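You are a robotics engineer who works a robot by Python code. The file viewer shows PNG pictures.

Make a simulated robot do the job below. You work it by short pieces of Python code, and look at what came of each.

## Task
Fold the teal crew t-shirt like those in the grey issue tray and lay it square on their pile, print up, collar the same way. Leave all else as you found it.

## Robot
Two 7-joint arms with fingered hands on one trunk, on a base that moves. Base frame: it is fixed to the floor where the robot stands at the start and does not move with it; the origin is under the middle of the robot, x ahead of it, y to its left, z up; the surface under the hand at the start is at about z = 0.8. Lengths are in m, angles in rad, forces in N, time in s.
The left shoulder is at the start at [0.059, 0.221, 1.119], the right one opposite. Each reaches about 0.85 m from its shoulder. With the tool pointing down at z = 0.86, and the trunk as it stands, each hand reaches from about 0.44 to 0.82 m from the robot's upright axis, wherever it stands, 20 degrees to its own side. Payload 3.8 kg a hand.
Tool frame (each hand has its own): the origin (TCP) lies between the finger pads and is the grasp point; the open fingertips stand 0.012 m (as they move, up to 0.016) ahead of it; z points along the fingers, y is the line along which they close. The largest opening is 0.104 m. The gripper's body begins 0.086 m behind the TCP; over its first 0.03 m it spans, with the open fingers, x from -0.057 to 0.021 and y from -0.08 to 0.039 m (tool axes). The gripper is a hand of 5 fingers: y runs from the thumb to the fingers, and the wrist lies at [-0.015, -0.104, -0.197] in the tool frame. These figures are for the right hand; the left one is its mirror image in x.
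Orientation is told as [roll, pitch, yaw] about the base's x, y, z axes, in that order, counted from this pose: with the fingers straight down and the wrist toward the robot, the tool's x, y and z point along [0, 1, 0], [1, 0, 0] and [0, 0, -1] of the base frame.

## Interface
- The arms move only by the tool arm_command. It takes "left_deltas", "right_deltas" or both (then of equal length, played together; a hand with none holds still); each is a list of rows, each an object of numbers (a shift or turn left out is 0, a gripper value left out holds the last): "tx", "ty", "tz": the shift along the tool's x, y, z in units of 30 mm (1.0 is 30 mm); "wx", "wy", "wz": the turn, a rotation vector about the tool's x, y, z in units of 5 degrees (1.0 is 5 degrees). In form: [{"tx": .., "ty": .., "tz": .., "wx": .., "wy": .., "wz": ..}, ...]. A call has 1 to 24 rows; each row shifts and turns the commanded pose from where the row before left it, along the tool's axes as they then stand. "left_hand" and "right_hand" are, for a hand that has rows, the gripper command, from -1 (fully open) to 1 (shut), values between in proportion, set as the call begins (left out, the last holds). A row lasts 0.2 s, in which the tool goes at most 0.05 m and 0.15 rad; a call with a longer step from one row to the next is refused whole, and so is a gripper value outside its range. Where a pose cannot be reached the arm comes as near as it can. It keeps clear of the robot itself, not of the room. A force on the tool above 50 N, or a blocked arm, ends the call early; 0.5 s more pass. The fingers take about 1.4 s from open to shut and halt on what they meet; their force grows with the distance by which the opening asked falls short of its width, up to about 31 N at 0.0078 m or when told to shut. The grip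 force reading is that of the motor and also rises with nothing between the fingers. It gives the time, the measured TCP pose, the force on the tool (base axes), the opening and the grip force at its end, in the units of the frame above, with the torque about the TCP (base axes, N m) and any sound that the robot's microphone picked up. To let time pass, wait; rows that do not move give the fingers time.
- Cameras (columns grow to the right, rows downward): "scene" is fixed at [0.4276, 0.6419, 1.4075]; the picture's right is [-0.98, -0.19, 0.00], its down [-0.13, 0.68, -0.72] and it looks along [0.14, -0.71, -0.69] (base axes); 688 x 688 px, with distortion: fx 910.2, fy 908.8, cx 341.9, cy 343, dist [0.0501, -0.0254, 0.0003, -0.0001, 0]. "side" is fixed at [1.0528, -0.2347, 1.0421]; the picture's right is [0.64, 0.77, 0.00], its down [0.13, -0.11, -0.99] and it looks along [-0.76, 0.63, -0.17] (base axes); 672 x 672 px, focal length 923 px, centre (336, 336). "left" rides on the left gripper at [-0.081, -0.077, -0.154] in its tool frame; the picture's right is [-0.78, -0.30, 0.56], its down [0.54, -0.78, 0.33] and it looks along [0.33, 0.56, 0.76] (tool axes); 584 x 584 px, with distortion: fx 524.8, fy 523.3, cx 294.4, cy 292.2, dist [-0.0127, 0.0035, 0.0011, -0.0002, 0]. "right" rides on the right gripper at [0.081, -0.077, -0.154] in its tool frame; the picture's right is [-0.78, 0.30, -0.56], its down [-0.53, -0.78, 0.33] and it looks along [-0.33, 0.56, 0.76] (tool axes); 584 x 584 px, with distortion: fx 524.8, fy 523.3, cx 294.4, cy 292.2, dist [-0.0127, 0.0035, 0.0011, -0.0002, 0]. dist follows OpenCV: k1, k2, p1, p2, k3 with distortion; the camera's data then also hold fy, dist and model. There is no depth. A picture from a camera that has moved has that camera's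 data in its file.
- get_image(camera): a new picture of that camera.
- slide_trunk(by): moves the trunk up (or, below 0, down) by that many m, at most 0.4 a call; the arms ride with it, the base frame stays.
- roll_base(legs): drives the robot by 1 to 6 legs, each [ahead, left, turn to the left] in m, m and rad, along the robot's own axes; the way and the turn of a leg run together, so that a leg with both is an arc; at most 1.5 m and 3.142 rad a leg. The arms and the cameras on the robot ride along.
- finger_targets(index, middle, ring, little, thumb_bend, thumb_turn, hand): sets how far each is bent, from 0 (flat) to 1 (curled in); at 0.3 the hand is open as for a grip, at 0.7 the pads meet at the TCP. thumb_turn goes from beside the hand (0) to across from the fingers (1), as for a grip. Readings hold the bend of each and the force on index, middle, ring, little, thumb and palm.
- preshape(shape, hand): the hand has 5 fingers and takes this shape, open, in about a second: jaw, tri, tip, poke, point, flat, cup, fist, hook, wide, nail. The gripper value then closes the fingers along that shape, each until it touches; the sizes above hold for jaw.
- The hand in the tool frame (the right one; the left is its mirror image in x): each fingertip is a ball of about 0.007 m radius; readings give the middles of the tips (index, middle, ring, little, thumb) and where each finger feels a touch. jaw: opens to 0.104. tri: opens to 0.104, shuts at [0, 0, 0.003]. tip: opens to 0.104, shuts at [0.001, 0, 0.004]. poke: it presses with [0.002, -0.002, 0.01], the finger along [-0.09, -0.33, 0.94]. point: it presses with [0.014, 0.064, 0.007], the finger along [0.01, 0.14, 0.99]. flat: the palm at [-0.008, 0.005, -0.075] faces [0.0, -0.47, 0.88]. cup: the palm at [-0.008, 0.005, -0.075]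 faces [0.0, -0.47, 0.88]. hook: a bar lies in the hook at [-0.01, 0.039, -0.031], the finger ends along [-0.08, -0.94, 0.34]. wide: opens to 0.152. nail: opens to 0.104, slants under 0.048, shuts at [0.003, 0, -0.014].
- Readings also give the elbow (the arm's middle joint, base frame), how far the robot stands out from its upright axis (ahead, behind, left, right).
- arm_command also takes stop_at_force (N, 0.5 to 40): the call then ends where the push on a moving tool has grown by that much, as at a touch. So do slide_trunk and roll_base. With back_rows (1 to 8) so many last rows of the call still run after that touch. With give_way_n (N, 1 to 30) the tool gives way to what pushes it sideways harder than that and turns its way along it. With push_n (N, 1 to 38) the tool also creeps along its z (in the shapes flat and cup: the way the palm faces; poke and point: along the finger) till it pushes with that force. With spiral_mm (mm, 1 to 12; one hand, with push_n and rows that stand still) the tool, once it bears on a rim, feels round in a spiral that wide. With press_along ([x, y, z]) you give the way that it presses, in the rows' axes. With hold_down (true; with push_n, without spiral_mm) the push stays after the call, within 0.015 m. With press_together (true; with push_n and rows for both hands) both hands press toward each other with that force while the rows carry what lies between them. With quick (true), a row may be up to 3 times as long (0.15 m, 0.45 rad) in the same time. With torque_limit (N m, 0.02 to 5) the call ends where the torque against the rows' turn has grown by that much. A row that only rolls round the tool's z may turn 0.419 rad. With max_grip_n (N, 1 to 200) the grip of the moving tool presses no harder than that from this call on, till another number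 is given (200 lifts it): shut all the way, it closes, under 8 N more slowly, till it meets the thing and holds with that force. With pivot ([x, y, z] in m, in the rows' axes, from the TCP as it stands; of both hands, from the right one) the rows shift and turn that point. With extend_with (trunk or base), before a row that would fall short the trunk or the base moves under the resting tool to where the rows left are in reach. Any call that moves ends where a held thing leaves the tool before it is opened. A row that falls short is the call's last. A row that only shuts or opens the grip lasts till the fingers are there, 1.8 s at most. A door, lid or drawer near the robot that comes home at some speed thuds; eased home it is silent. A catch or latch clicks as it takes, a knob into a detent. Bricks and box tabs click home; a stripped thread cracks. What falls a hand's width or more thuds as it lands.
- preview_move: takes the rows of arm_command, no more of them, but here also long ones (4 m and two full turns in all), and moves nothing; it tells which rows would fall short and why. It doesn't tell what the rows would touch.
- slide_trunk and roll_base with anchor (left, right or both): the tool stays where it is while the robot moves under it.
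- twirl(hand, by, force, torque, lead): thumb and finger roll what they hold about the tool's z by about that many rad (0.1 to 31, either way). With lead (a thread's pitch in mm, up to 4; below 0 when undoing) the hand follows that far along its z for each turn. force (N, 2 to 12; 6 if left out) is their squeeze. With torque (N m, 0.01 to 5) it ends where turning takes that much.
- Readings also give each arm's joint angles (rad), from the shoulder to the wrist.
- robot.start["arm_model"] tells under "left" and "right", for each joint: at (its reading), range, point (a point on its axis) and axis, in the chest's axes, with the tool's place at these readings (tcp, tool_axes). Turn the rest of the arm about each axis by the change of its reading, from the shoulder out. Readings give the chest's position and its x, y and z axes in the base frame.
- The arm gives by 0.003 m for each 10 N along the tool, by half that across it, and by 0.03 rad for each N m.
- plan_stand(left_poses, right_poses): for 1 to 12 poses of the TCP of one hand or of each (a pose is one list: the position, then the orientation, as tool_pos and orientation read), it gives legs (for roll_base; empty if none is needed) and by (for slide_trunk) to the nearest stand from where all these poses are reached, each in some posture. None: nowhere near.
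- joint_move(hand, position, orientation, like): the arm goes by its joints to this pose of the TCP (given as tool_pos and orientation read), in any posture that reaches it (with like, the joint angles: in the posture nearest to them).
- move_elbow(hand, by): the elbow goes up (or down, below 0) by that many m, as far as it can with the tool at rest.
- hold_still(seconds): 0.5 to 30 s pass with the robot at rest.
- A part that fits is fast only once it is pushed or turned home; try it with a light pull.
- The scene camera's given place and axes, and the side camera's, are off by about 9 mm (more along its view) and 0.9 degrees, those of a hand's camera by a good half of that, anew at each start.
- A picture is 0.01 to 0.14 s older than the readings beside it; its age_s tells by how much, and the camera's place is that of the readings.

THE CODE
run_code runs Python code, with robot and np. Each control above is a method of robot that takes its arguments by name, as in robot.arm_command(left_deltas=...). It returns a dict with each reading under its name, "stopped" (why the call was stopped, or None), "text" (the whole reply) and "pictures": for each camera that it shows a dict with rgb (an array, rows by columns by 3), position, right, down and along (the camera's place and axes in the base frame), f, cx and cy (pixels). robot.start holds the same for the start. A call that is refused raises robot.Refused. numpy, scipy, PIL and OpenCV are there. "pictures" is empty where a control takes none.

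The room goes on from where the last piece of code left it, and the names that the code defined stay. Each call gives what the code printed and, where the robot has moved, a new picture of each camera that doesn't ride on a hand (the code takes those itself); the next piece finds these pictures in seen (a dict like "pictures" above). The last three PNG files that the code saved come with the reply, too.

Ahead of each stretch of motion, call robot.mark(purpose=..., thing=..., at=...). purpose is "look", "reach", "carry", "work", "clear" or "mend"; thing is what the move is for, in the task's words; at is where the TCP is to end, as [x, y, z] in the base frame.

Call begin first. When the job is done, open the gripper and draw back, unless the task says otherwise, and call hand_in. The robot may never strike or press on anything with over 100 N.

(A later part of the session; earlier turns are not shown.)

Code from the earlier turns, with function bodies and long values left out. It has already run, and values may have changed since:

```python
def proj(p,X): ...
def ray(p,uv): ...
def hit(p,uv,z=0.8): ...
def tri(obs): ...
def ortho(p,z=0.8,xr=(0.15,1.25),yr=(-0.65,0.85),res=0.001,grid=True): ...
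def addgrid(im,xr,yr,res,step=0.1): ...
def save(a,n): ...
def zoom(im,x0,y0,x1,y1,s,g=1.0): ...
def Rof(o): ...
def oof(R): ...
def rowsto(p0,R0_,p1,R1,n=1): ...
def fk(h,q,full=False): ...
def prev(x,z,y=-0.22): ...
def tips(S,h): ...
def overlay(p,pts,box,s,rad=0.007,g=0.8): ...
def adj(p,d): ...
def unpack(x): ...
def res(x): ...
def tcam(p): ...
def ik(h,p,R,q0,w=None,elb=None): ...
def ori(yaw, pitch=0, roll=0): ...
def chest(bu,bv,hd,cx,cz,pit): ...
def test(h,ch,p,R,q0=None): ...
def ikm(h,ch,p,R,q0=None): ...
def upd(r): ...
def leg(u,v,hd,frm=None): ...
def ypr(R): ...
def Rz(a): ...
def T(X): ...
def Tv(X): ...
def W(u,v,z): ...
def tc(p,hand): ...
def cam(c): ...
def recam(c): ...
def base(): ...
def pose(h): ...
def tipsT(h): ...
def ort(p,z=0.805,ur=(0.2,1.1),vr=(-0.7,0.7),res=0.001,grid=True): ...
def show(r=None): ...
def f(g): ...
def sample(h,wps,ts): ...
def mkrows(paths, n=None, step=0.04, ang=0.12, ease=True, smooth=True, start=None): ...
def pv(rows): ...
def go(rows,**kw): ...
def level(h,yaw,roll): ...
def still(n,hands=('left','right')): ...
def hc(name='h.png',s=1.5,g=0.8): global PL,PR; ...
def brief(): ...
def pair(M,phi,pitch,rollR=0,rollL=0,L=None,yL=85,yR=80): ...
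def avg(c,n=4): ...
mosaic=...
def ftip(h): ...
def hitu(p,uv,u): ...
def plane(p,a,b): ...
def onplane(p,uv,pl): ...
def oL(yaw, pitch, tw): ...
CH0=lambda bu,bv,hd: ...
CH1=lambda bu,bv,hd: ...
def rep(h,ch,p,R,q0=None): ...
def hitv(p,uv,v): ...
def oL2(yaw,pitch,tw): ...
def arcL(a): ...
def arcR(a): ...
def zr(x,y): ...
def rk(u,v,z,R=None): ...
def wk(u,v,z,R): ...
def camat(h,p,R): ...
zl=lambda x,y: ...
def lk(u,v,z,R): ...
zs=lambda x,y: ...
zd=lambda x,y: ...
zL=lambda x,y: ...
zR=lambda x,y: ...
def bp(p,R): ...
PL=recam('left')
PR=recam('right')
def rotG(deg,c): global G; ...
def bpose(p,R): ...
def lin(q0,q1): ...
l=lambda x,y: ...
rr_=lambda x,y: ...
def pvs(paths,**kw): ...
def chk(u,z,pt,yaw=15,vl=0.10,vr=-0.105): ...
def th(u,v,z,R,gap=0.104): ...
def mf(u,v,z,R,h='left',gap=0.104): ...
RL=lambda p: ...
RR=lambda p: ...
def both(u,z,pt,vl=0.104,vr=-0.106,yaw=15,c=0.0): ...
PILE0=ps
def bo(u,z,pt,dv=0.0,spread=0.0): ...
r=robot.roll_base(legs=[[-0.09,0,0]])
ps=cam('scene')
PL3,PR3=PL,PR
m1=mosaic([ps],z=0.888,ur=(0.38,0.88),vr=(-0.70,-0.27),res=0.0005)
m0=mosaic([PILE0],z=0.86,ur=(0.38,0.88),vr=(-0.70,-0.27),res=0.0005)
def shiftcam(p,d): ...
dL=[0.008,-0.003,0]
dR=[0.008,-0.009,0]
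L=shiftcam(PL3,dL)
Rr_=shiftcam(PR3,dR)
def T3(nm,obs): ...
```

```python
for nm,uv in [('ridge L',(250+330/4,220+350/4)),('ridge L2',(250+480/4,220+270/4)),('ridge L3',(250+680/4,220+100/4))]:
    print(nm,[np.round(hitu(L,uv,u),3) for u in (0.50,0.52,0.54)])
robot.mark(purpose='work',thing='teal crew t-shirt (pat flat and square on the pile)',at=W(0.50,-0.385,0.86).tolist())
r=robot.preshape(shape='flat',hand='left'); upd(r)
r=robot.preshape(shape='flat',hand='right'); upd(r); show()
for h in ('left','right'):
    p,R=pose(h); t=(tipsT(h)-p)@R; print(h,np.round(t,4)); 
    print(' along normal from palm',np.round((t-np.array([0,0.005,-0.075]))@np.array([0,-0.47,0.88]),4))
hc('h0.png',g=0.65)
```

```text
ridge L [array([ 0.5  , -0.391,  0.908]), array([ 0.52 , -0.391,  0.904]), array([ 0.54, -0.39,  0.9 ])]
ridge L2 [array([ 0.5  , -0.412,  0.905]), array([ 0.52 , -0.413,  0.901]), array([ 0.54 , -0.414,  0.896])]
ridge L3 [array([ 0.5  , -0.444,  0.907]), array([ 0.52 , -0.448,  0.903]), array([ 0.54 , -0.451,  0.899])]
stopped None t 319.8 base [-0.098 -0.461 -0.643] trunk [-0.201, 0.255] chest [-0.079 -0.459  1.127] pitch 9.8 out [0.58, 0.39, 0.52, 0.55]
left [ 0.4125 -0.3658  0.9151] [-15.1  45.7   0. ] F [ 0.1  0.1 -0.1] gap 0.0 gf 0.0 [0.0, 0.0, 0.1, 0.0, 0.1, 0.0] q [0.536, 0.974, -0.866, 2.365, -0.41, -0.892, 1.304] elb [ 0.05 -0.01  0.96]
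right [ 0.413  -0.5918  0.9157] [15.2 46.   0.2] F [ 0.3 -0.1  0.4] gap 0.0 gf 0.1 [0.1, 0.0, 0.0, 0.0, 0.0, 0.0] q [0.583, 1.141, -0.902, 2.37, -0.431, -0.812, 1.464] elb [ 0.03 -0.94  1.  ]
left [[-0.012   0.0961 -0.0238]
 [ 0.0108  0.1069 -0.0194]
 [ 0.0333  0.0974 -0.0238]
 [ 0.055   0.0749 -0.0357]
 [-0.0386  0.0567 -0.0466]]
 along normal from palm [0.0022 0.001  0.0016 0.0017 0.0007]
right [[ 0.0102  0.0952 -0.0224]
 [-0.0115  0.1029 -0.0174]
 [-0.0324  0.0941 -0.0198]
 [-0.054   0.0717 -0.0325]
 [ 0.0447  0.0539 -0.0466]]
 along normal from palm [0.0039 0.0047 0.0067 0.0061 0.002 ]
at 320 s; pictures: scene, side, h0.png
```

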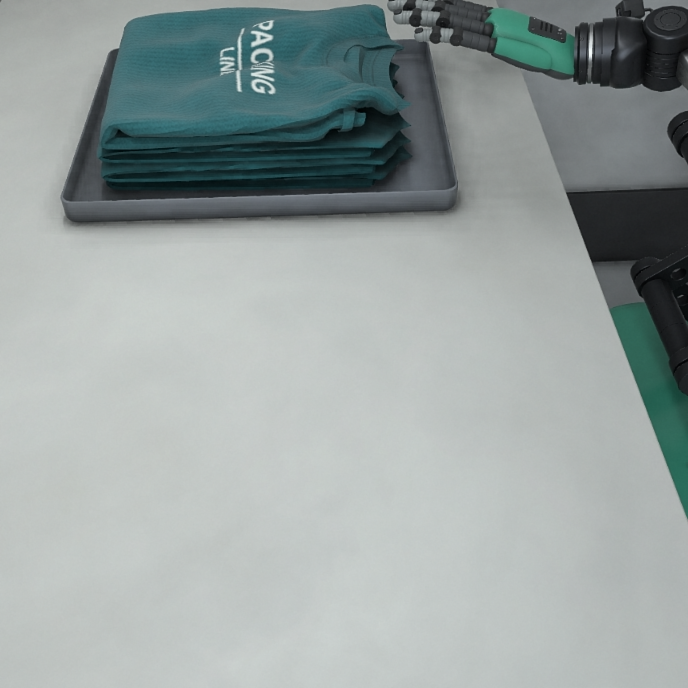

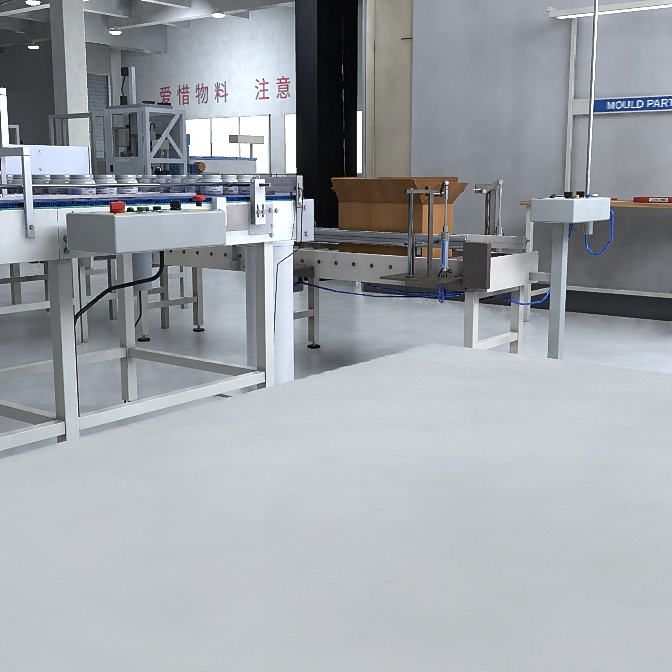

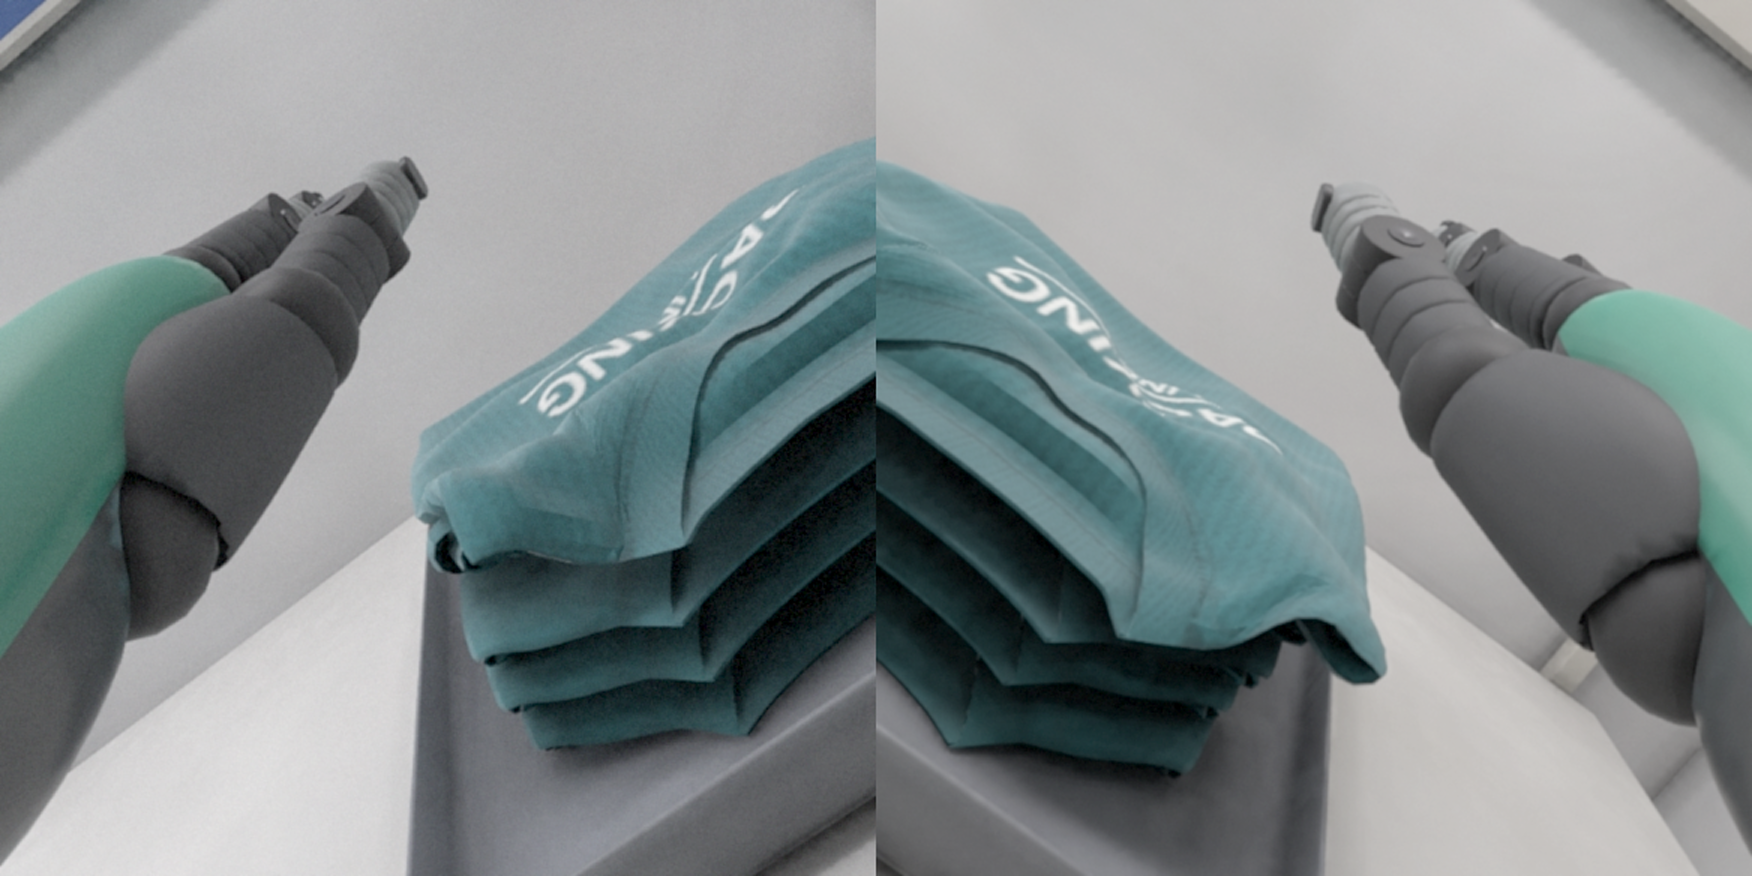

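```python
def palm(h,u,v,z,pt=25,yaw=18):
    s=1 if h=='left' else -1
    R=ori(-s*yaw,pt,0)
    return (np.array([u,v,z])-R@np.array([s*0.008,0.005,-0.075]),R)
for h in ('left','right'):
    p,R=pose(h); print(h,'palm now',np.round(p+R@np.array([0.008 if h=='left' else -0.008,0.005,-0.075]),3))
pl=[palm('left',0.425,-0.37,0.958,35,16),palm('left',0.475,-0.387,0.94,27),palm('left',0.484,-0.389,0.918)]
pr=[palm('right',0.425,-0.58,0.958,35,16),palm('right',0.475,-0.587,0.94,27),palm('right',0.484,-0.588,0.918)]
rows=mkrows({'left':pl,'right':pr},n=8); x=pv(rows)
rr=mkrows({'left':pl+[palm('left',0.484,-0.375,0.872)],'right':pr+[palm('right',0.484,-0.574,0.872)]},n=12); x=pv(rr); print(x['text'])
```

```text
left palm now [ 0.366 -0.345  0.971]
right palm now [ 0.366 -0.613  0.971]
8 rows: ['every row is in reach']
12 rows: ['every row is in reach']
every row is in reach
left fingertips at the last pose, as now bent (base frame): [[0.663, -0.295, 0.864], [0.678, -0.274, 0.864], [0.669, -0.251, 0.864], [0.646, -0.226, 0.866], [0.616, -0.319, 0.868]]
right fingertips at the last pose, as now bent (base frame): [[0.685, -0.391, 0.862], [0.705, -0.405, 0.861], [0.707, -0.428, 0.86], [0.697, -0.46, 0.861], [0.627, -0.386, 0.866]]
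at 320 s; pictures: scene, side
```

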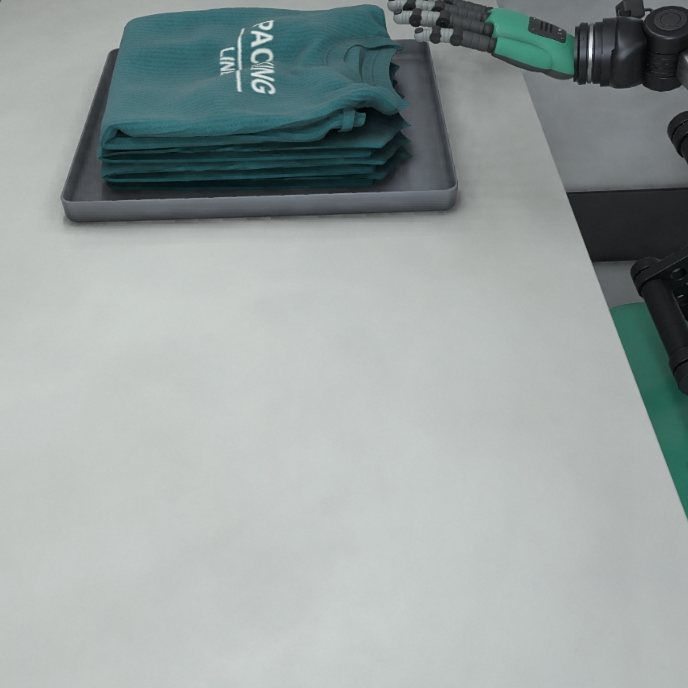

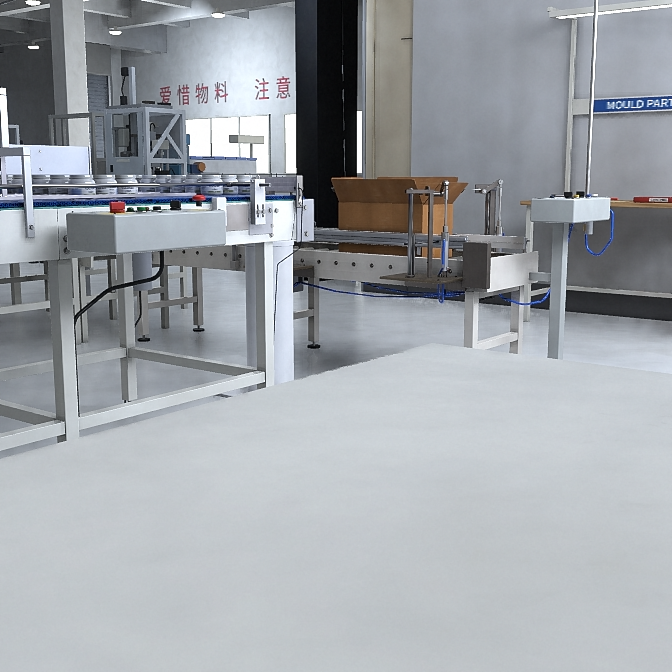

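```python
pl[-1]=palm('left',0.484,-0.389,0.922); pr[-1]=palm('right',0.484,-0.588,0.922)
rows=mkrows({'left':pl,'right':pr},n=8)
r=go(rows)
rows=mkrows({'left':[palm('left',0.484,-0.389,0.882)],'right':[palm('right',0.484,-0.588,0.882)]},n=8,ease=False)
r=go(rows,stop_at_force=3.5)
print(np.round(tipsT('left'),3));print(np.round(tipsT('right'),3))
ps=cam('scene'); save(zoom(ps['rgb'],40,0,520,240,3.5,0.8),'b1.png')
hc('h0.png',g=0.65)
```

```text
stopped None t 321.9 base [-0.098 -0.461 -0.643] trunk [-0.201, 0.255] chest [-0.079 -0.459  1.127] pitch 9.9 out [0.71, 0.39, 0.46, 0.5]
left [ 0.5081 -0.4052  0.8516] [-18.1  24.8  -0. ] F [ 0.5  0.1 -0.2] gap 0.0 gf 0.1 [0.1, 0.0, 0.0, 0.0, 0.0, 0.0] q [0.923, 0.672, -1.005, 1.876, 0.218, -0.915, 0.883] elb [ 0.14 -0.08  0.95]
right [ 0.5079 -0.5726  0.8513] [18.1 25.1  0.1] F [ 0.4 -0.3  0.6] gap 0.0 gf 0.0 [0.1, 0.0, 0.0, 0.1, 0.0, 0.1] q [0.976, 0.848, -1.063, 1.902, 0.307, -0.784, 0.909] elb [ 0.12 -0.88  0.98]
  extra {"left joints allow a turn about the tool's z of": [3.665, -2.269], "right joints allow a turn about the tool's z of": [2.443, -0.524]}
stopped stopped in row 8 (left hand): the force on the tool changed by as much as was asked; the commanded pose now lies on the row's line, as far along as the tool got t 324.3 base [-0.098 -0.461 -0.643] trunk [-0.201, 0.255] chest [-0.08  -0.459  1.127] pitch 9.8 out [0.71, 0.39, 0.46, 0.5]
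left [ 0.507  -0.4049  0.8164] [-17.9  25.4   0. ] F [0.3 0.  2.1] gap 0.096 gf 0.0 [0.0, 0.0, 0.0, 0.0, 0.0, 0.0] q [0.853, 0.653, -1.012, 1.824, 0.122, -0.84, 0.918] elb [ 0.13 -0.08  0.94]
right [ 0.5069 -0.5713  0.8169] [17.9 25.6 -0. ] F [ 0.9 -0.2  2.3] gap 0.0 gf 0.1 [0.0, 0.0, 0.0, 0.1, 0.1, 0.0] q [0.918, 0.826, -1.086, 1.852, 0.197, -0.719, 0.97] elb [ 0.11 -0.88  0.97]
  extra {"left joints allow a turn about the tool's z of": [0.698, -2.793], "right joints allow a turn about the tool's z of": [2.793, -0.524], 'stopped in row 8 (left hand)': "the force on the tool changed by as much as was asked; the commanded pose now lies on the row's line, as far along as the tool got"}
[[ 0.576 -0.439  0.88 ]
 [ 0.593 -0.422  0.88 ]
 [ 0.592 -0.397  0.88 ]
 [ 0.574 -0.369  0.882]
 [ 0.525 -0.451  0.883]]
[[ 0.576 -0.535  0.888]
 [ 0.593 -0.555  0.882]
 [ 0.592 -0.578  0.881]
 [ 0.574 -0.607  0.882]
 [ 0.523 -0.524  0.883]]
at 325 s; pictures: scene, side, b1.png, h0.png
```

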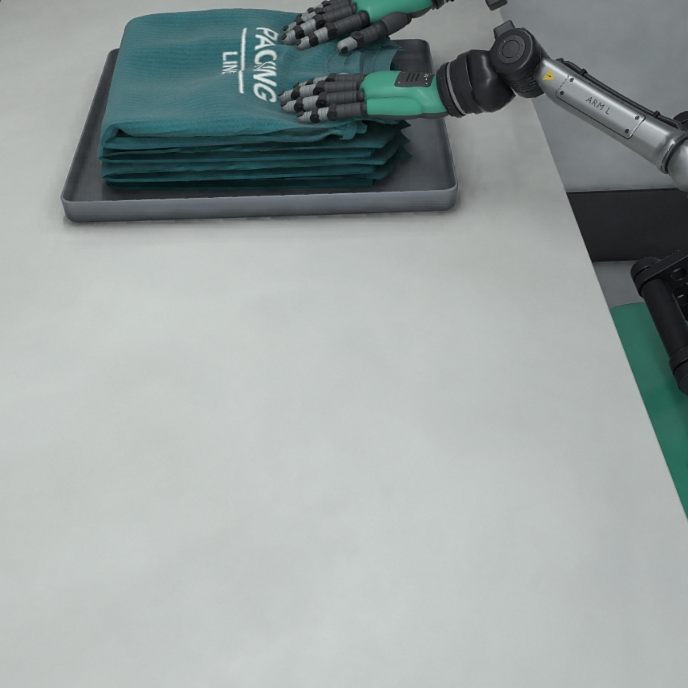

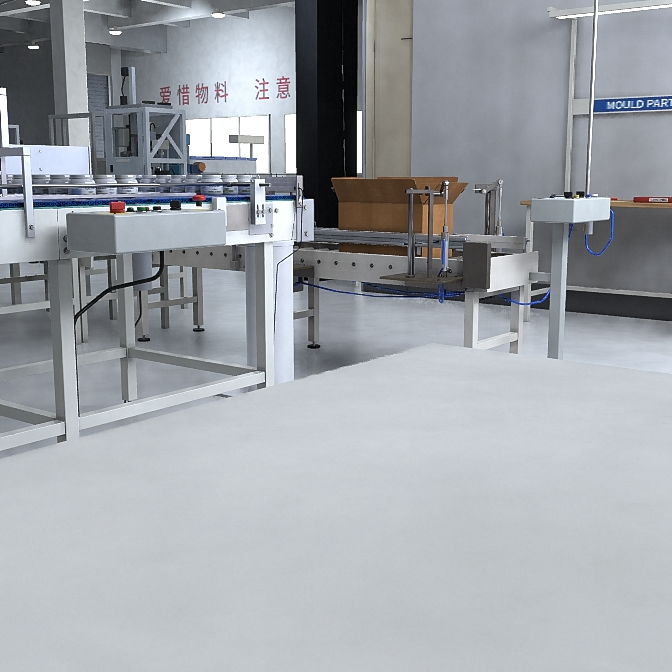

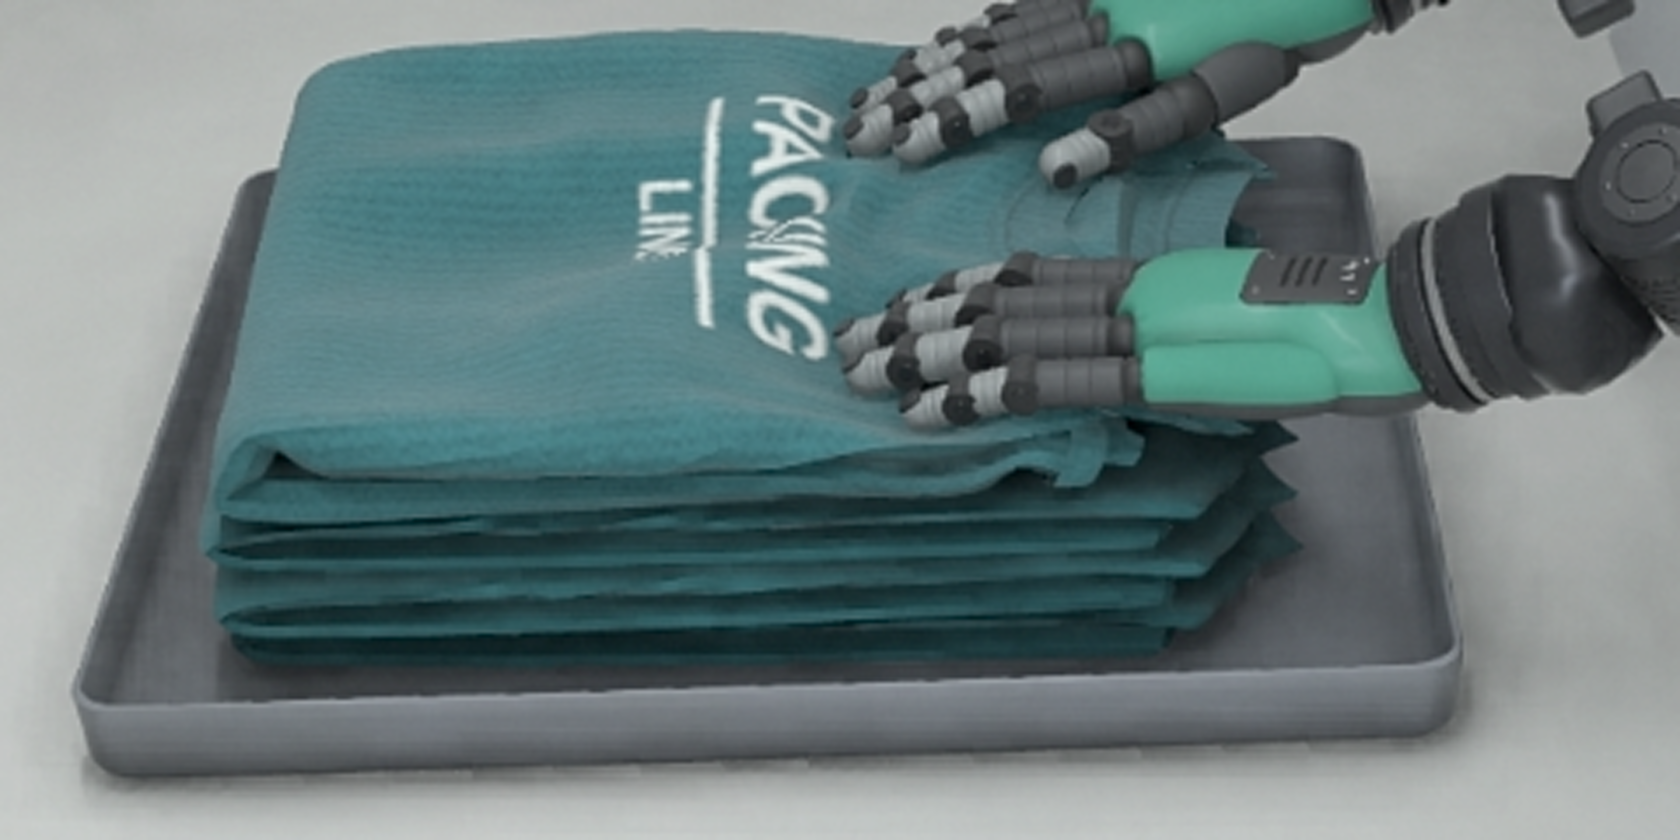

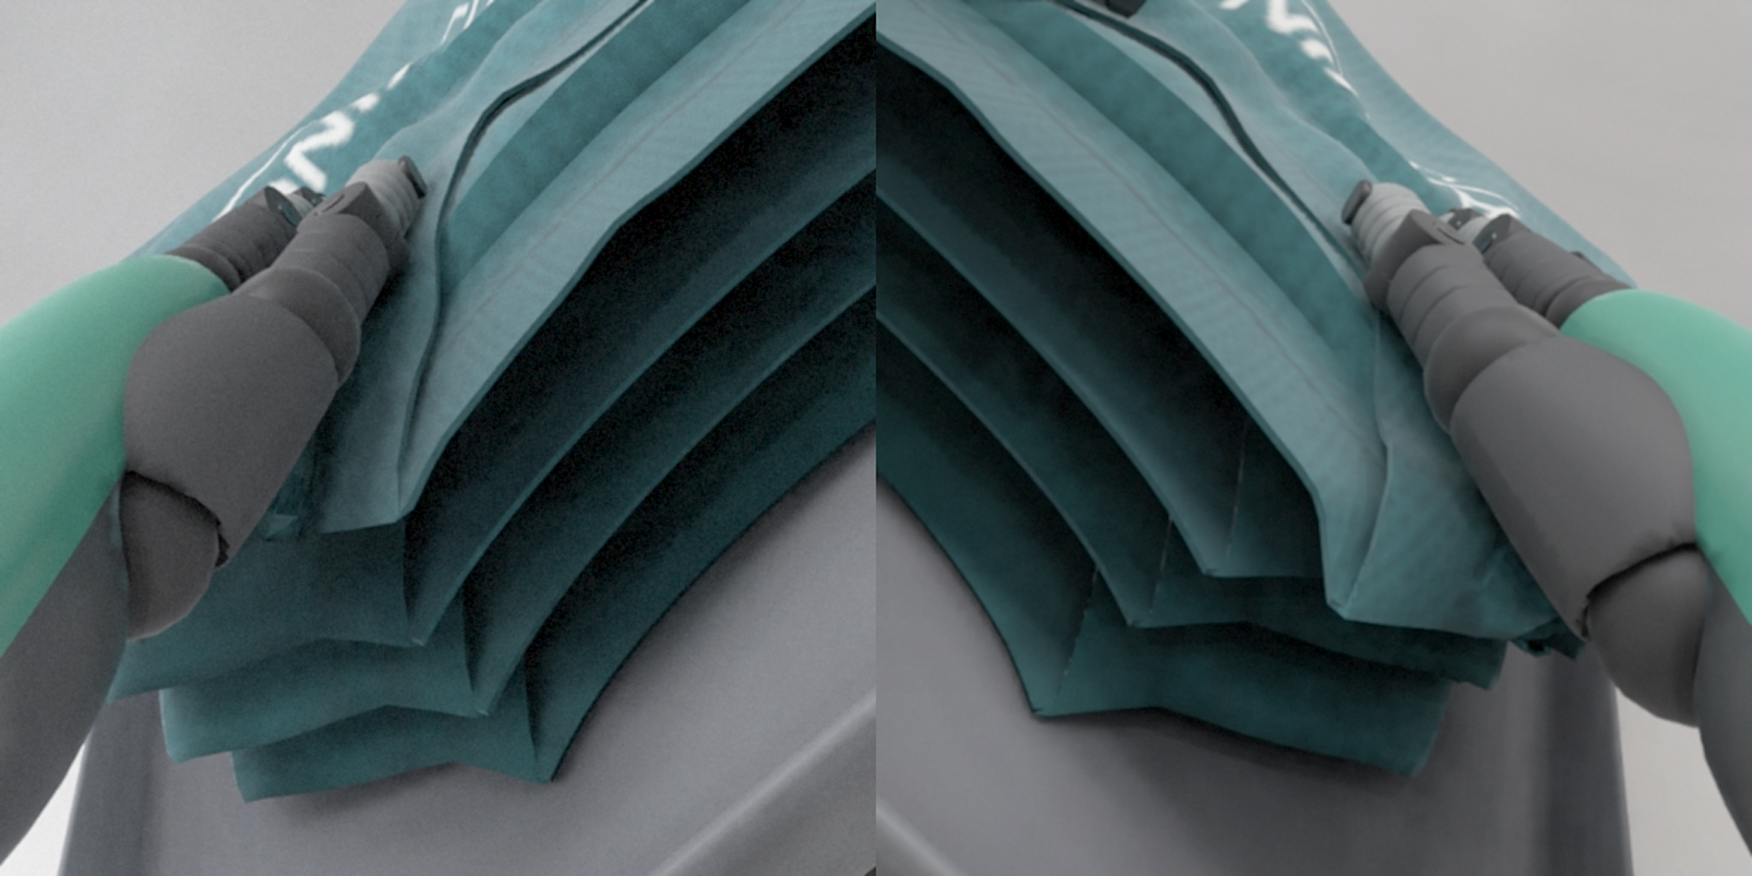

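```python
pL,RLn=pose('left'); pR,RRn=pose('right')
d=np.array([0.0,0.015,-0.0005])
rows=mkrows({'left':[(pL+d,RLn)],'right':[(pR+d,RRn)]},n=5)
r=go(rows)
ps=cam('scene'); save(zoom(ps['rgb'],40,0,520,240,3.5,0.8),'b1.png')
hc('h0.png',g=0.65)
```

```text
stopped None t 326.4 base [-0.098 -0.461 -0.528] trunk [-0.201, 0.255] chest [-0.08  -0.459  1.127] pitch 9.8 out [0.71, 0.39, 0.47, 0.49]
left [ 0.5062 -0.391   0.8159] [-18.3  25.4  -0.3] F [-0.1 -1.7  2. ] gap 0.096 gf 0.1 [0.0, 0.0, 0.0, 0.0, 0.0, 0.0] q [0.845, 0.693, -1.002, 1.838, 0.143, -0.812, 0.906] elb [ 0.13 -0.07  0.94]
right [ 0.5069 -0.5583  0.8167] [17.6 25.7 -0.1] F [-0.1 -1.6  2.7] gap 0.0 gf 0.1 [0.0, 0.1, 0.0, 0.0, 0.0, 0.0] q [0.916, 0.785, -1.086, 1.845, 0.173, -0.75, 0.979] elb [ 0.12 -0.87  0.96]
  extra {"left joints allow a turn about the tool's z of": [0.698, -2.793], "right joints allow a turn about the tool's z of": [2.793, -0.524]}
at 328 s; pictures: scene, side, b1.png, h0.png
```

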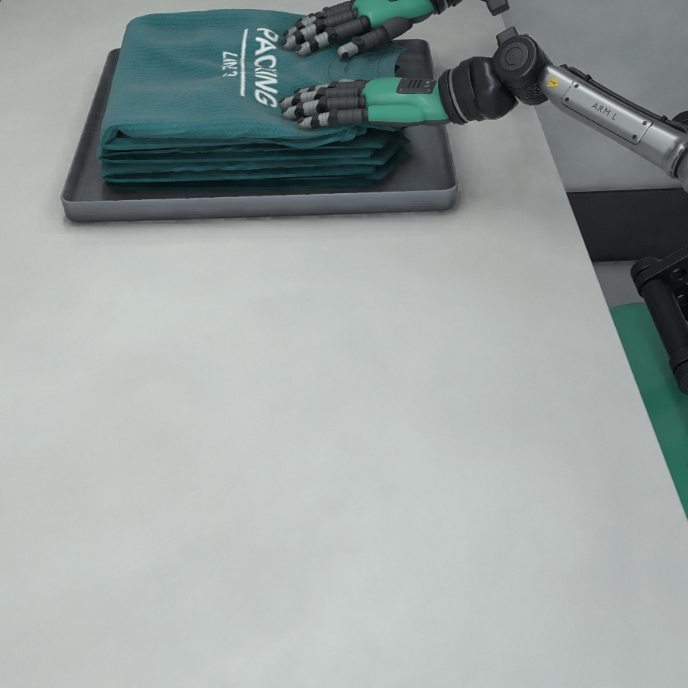

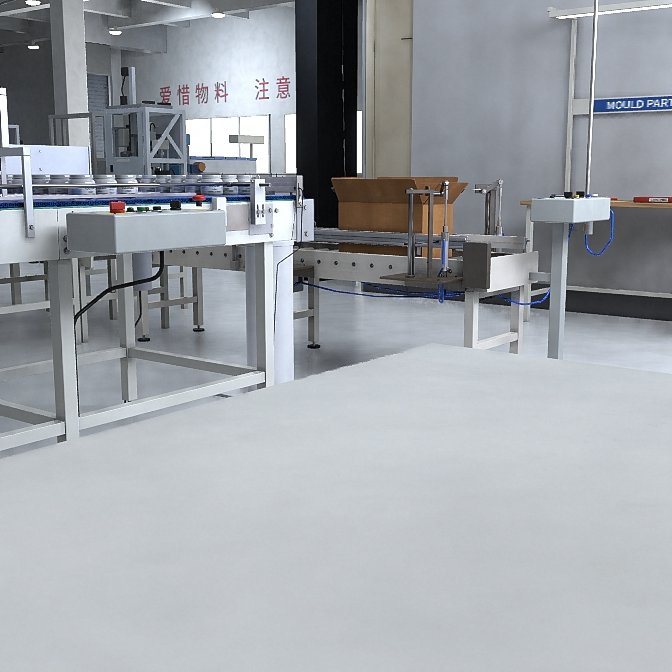

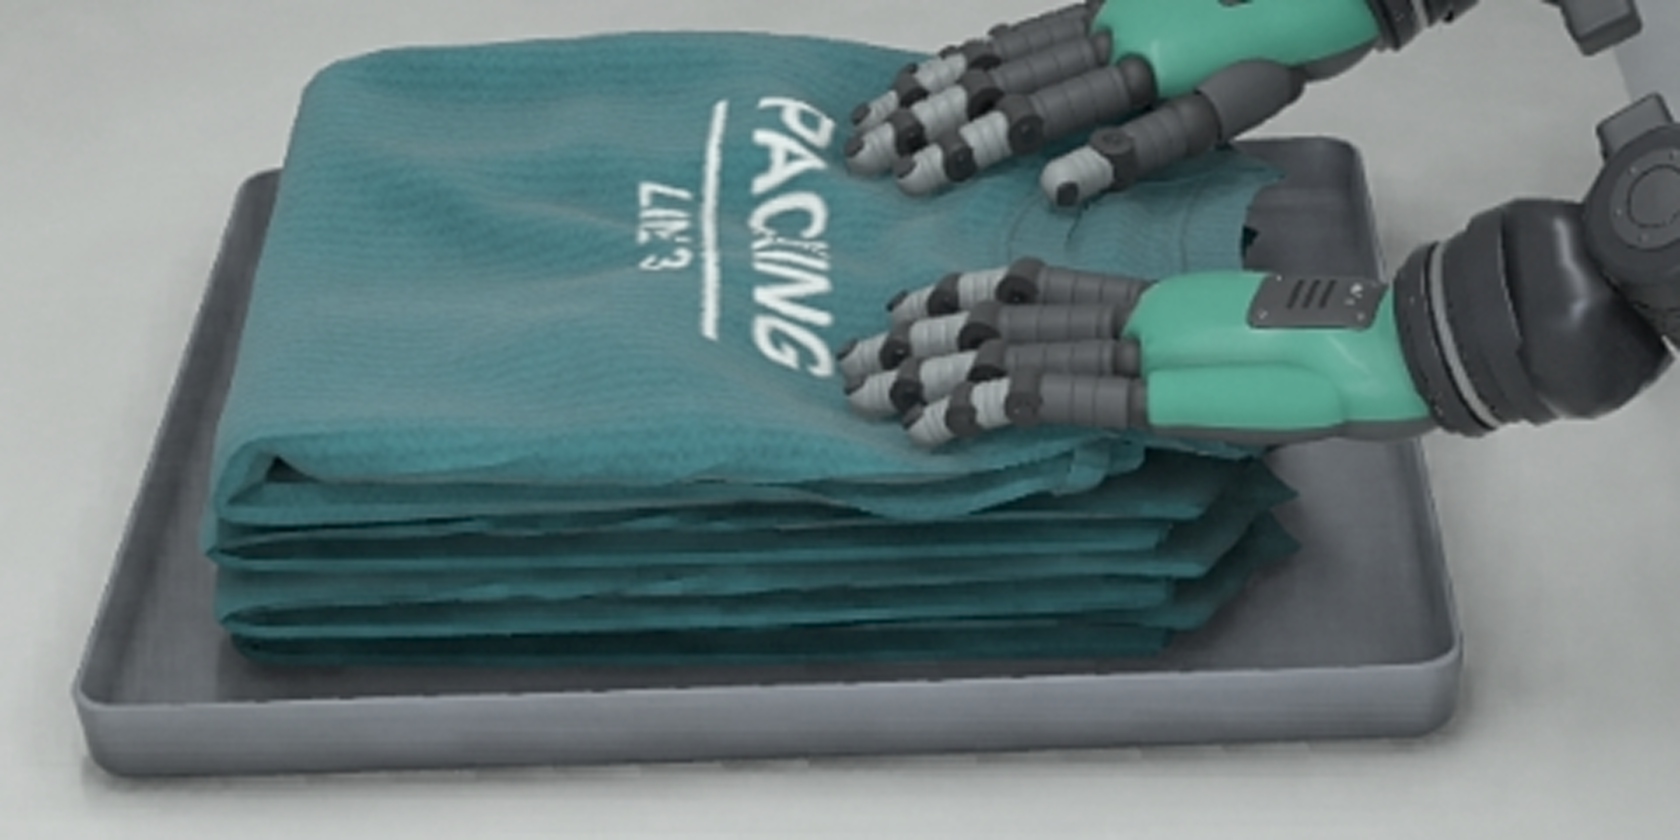

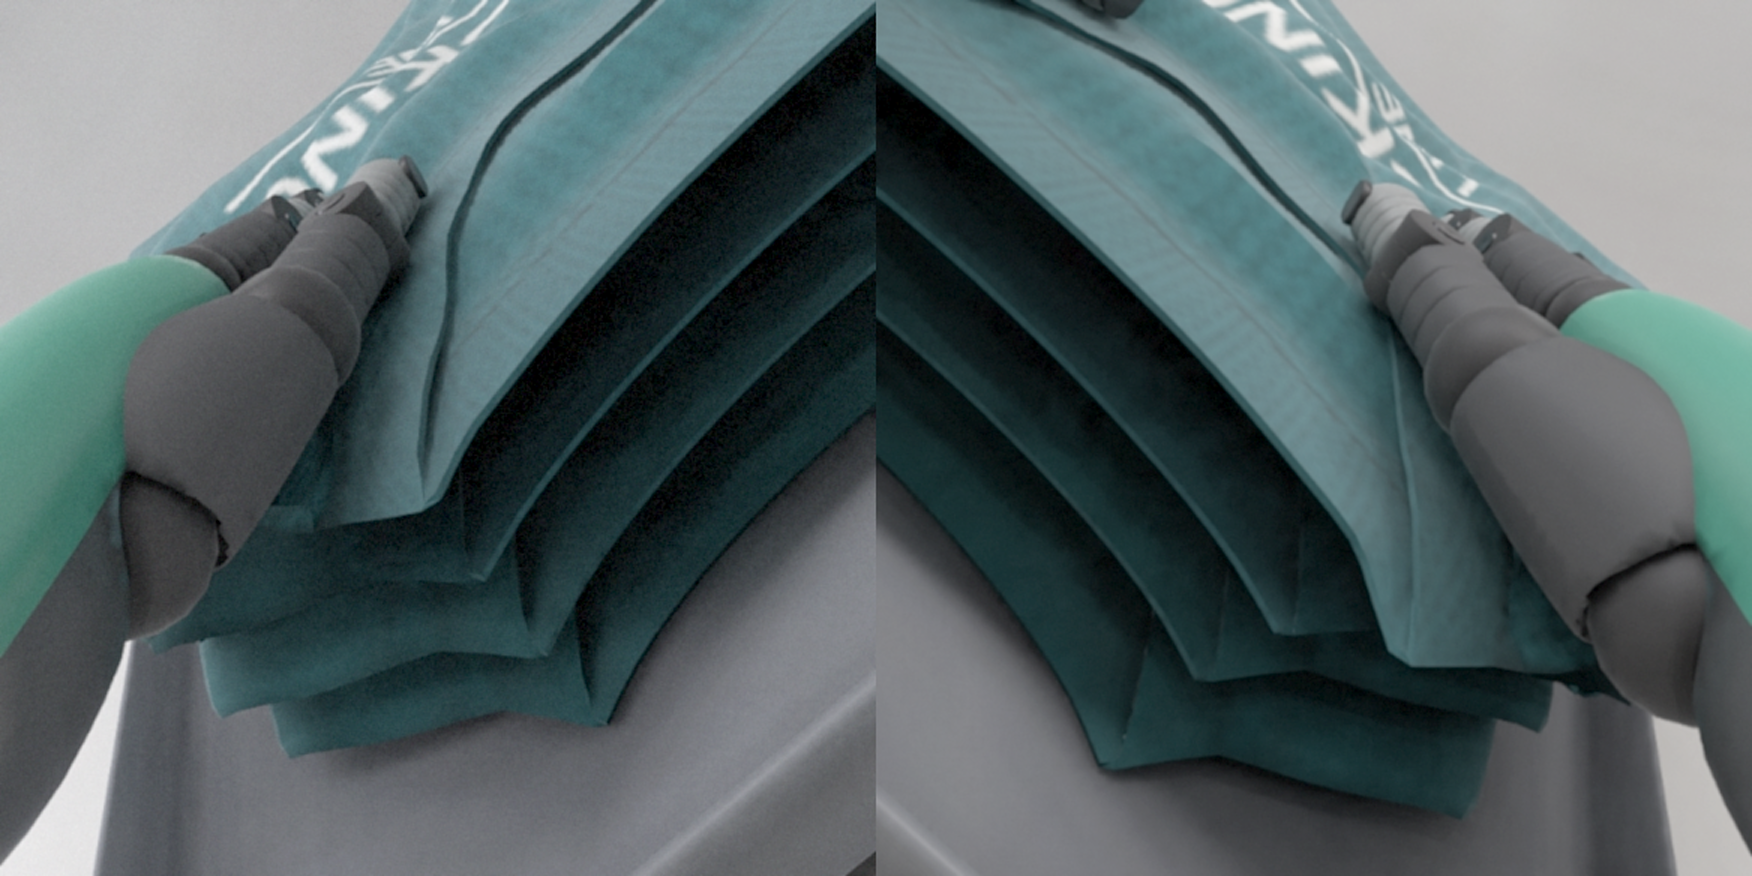

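```python
robot.mark(purpose='clear',thing='teal crew t-shirt on the pile',at=W(0.39,-0.37,0.93).tolist())
pl=[palm('left',0.484,-0.375,0.915),palm('left',0.465,-0.372,0.955,28),palm('left',0.40,-0.36,0.98,36,16),palm('left',0.362,-0.35,0.985,42,15)]
pr=[palm('right',0.484,-0.575,0.915),palm('right',0.465,-0.58,0.955,28),palm('right',0.40,-0.60,0.98,36,16),palm('right',0.362,-0.61,0.985,42,15)]
rows=mkrows({'left':pl,'right':pr},n=11); x=pv(rows)
if 'every row' in x['text']:
    r=go(rows)
ps=cam('scene'); save(zoom(ps['rgb'],40,0,520,240,3.5,0.8),'b1.png')
hc('h0.png',g=0.65); PL4,PR4=PL,PR
```

```text
11 rows: ['every row is in reach']
stopped None t 330.9 base [-0.098 -0.461 -0.643] trunk [-0.201, 0.255] chest [-0.079 -0.459  1.127] pitch 9.8 out [0.58, 0.39, 0.52, 0.55]
left [ 0.406  -0.3688  0.9256] [-14.5  41.7   0.3] F [-0.  -0.1 -0.1] gap 0.096 gf 0.0 [0.0, 0.0, 0.0, 0.0, 0.0, 0.0] q [0.599, 0.972, -0.867, 2.41, -0.248, -0.979, 1.215] elb [ 0.06 -0.01  0.96]
right [ 0.4061 -0.5883  0.9255] [15.6 41.1  0.1] F [ 0.1  0.1 -0.1] gap 0.0 gf 0.1 [0.1, 0.1, 0.0, 0.1, 0.0, 0.1] q [0.667, 1.159, -0.906, 2.417, -0.201, -0.862, 1.335] elb [ 0.04 -0.94  1.01]
  extra {"left joints allow a turn about the tool's z of": [0.873, -1.92], "right joints allow a turn about the tool's z of": [1.92, -0.698]}
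at 331 s; pictures: scene, side, b1.png, h0.png
```

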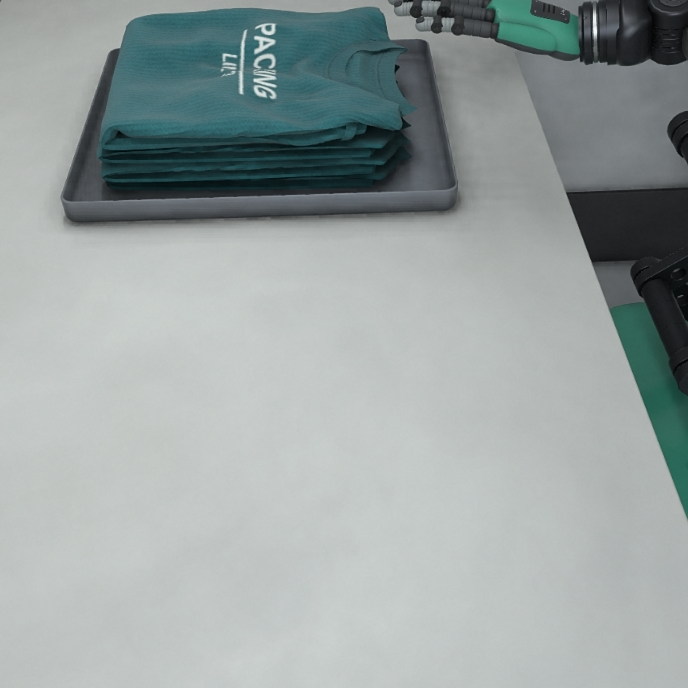

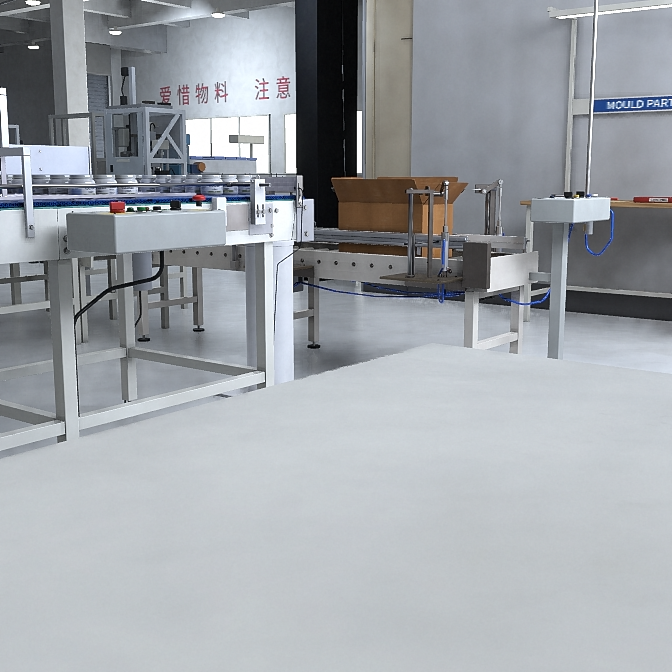

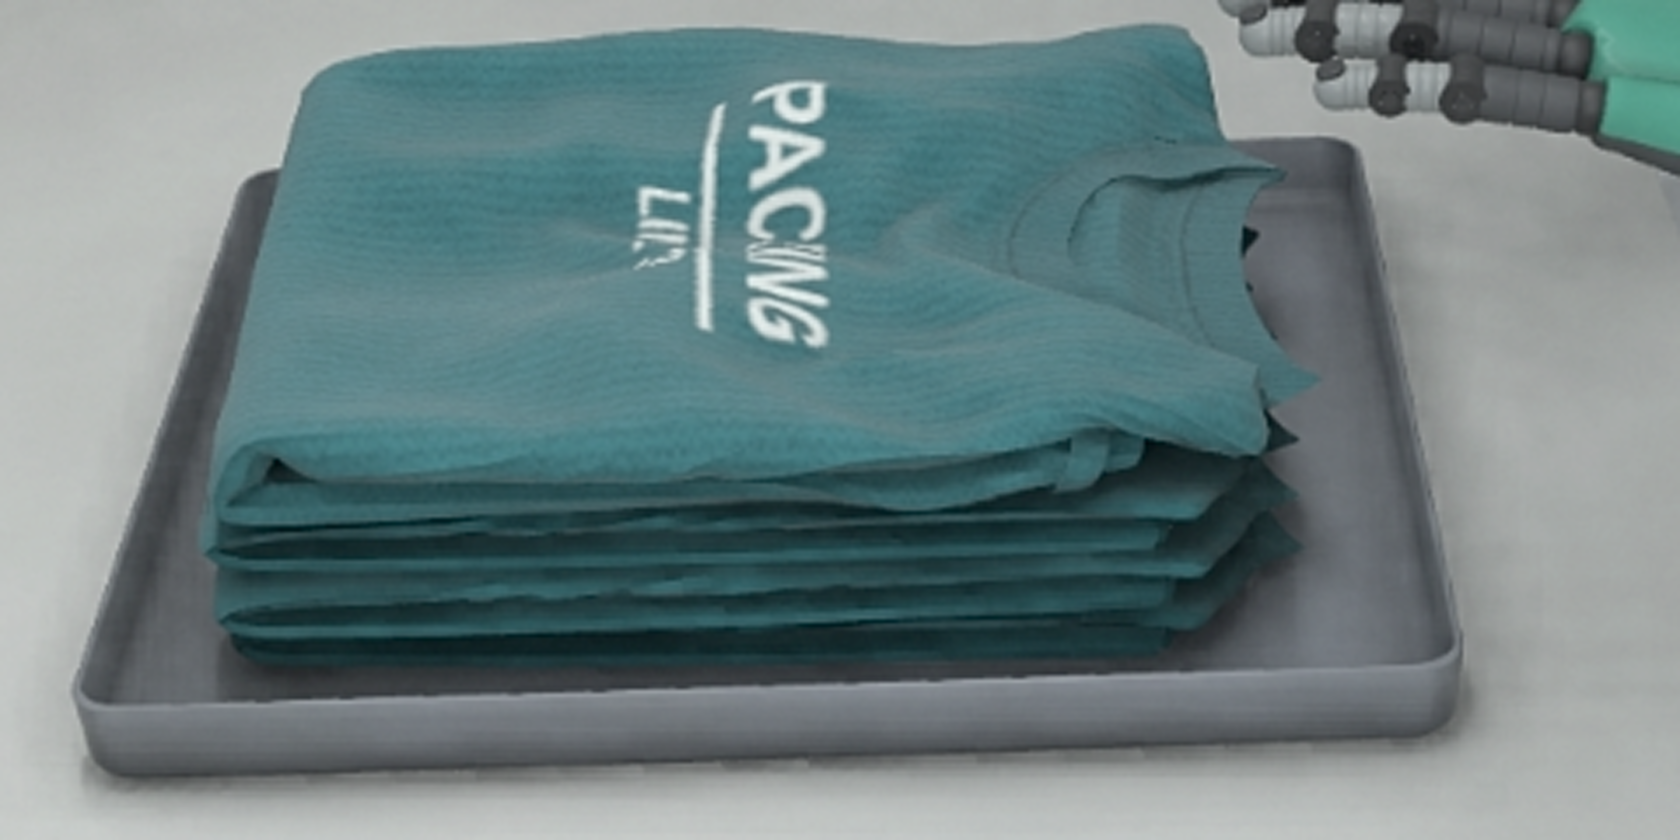

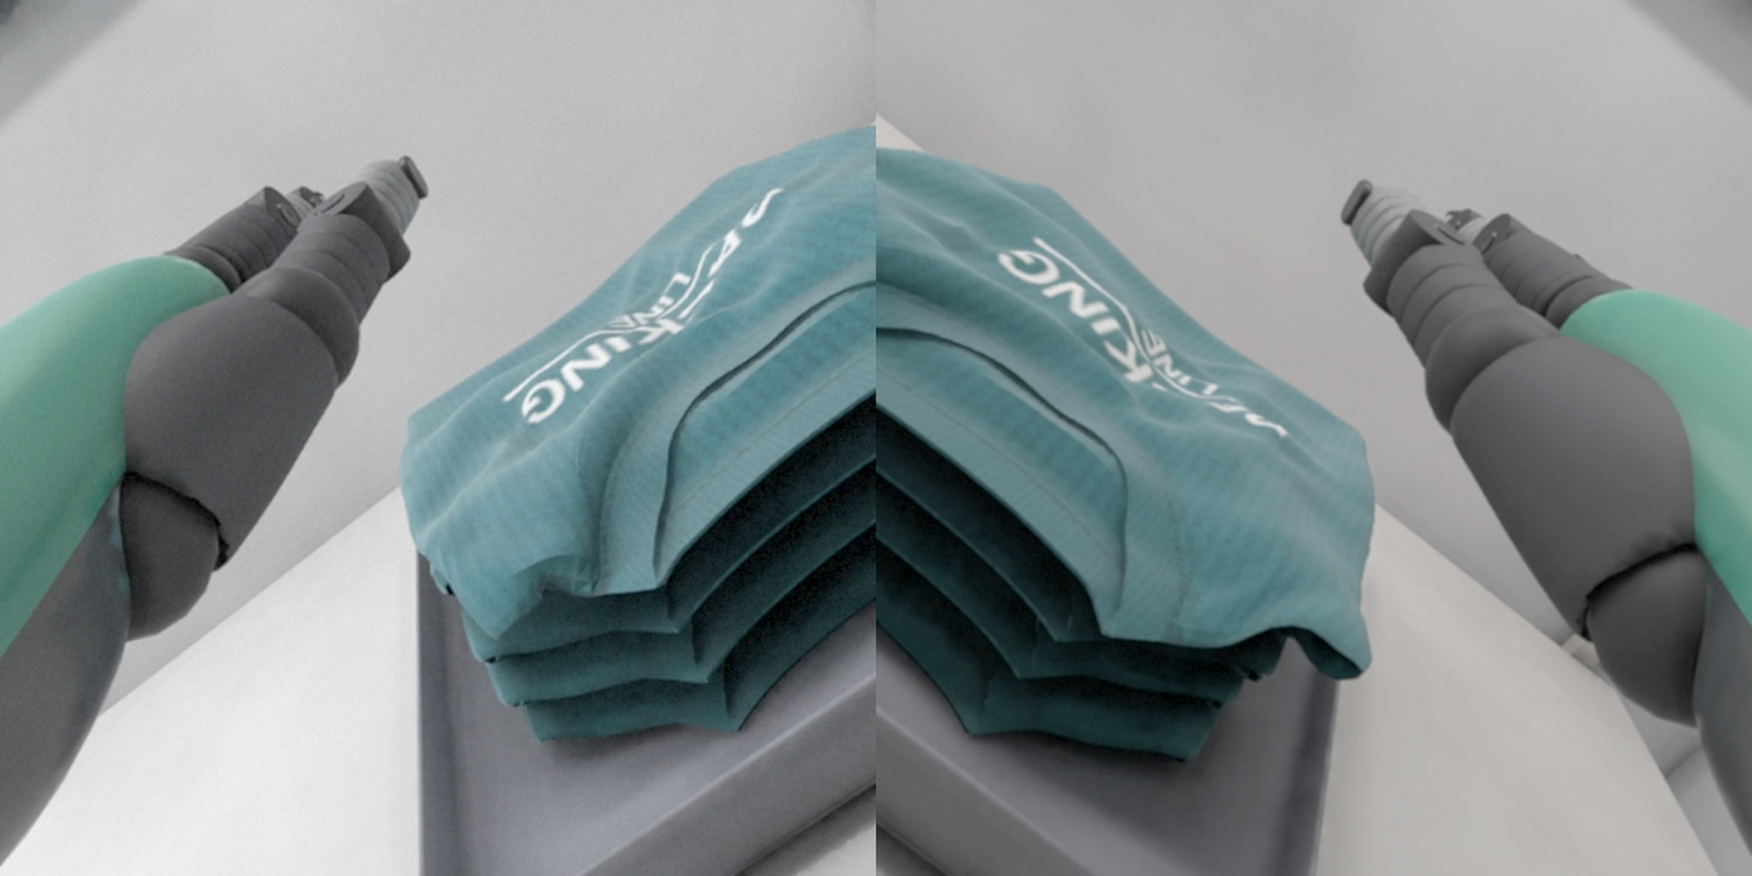

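```python
L=shiftcam(PL4,dL); Rr_=shiftcam(PR4,dR)
sc=lambda x,y:(40+x/3.5,y/3.5)
T3('pile collar L',[(ps,sc(1298,438)),(L,(680/1.5,632/1.5))])
T3('pile collar R',[(ps,sc(1257,233)),(Rr_,((1056-876)/1.5,641/1.5))])
T3('our collar L',[(ps,sc(1320,378)),(L,(660/1.5,586/1.5))])
T3('our collar R',[(ps,sc(1285,174)),(Rr_,((1108-876)/1.5,636/1.5))])
T3('our shoulder L',[(ps,sc(1258,456)),(L,(493/1.5,638/1.5))])
T3('line left end',[(ps,sc(705,329)),(L,(505/1.5,399/1.5)),(Rr_,((1036-876)/1.5,240/1.5))])
for u in (0.465,0.48): print(u,'our sh R',np.round(hitu(Rr_,((1362-876)/1.5,672/1.5),u),3))
print('fold L',np.round(hit(ps,sc(214,480),0.875),3),'fold R',np.round(hit(ps,sc(303,95),0.878),3))
m1=mosaic([ps],z=0.893,ur=(0.38,0.88),vr=(-0.70,-0.27),res=0.0005)
save(np.hstack([m0,m1]),'b3.png')
s0=robot.start['pictures']['scene']['rgb'].astype(int); s1=ps['rgb'].astype(int)
save(np.vstack([zoom(robot.start['pictures']['scene']['rgb'],40,0,520,240,2.5,0.8),zoom(ps['rgb'],40,0,520,240,2.5,0.8)]),'b2.png')
```

```text
pile collar L [ 0.449 -0.407  0.85 ] [[-0.3, -0.5], [0.2, 1.4]]
pile collar R [ 0.449 -0.552  0.848] [[0.5, 0.9], [2.7, -1.5]]
our collar L [ 0.442 -0.41   0.87 ] [[-0.2, -0.4], [0.2, 1.1]]
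our collar R [ 0.439 -0.563  0.865] [[0.3, 0.6], [1.8, -1.0]]
our shoulder L [ 0.468 -0.358  0.874] [[-0.7, -1.3], [0.3, 3.2]]
line left end [ 0.643 -0.41   0.895] [[-0.7, -0.8], [2.2, 0.2], [-1.7, -1.7]]
0.465 our sh R [ 0.465 -0.632  0.89 ]
0.48 our sh R [ 0.48  -0.637  0.884]
fold L [ 0.795 -0.357  0.875] fold R [ 0.8   -0.622  0.878]
at 331 s; pictures: b3.png, b2.png
```

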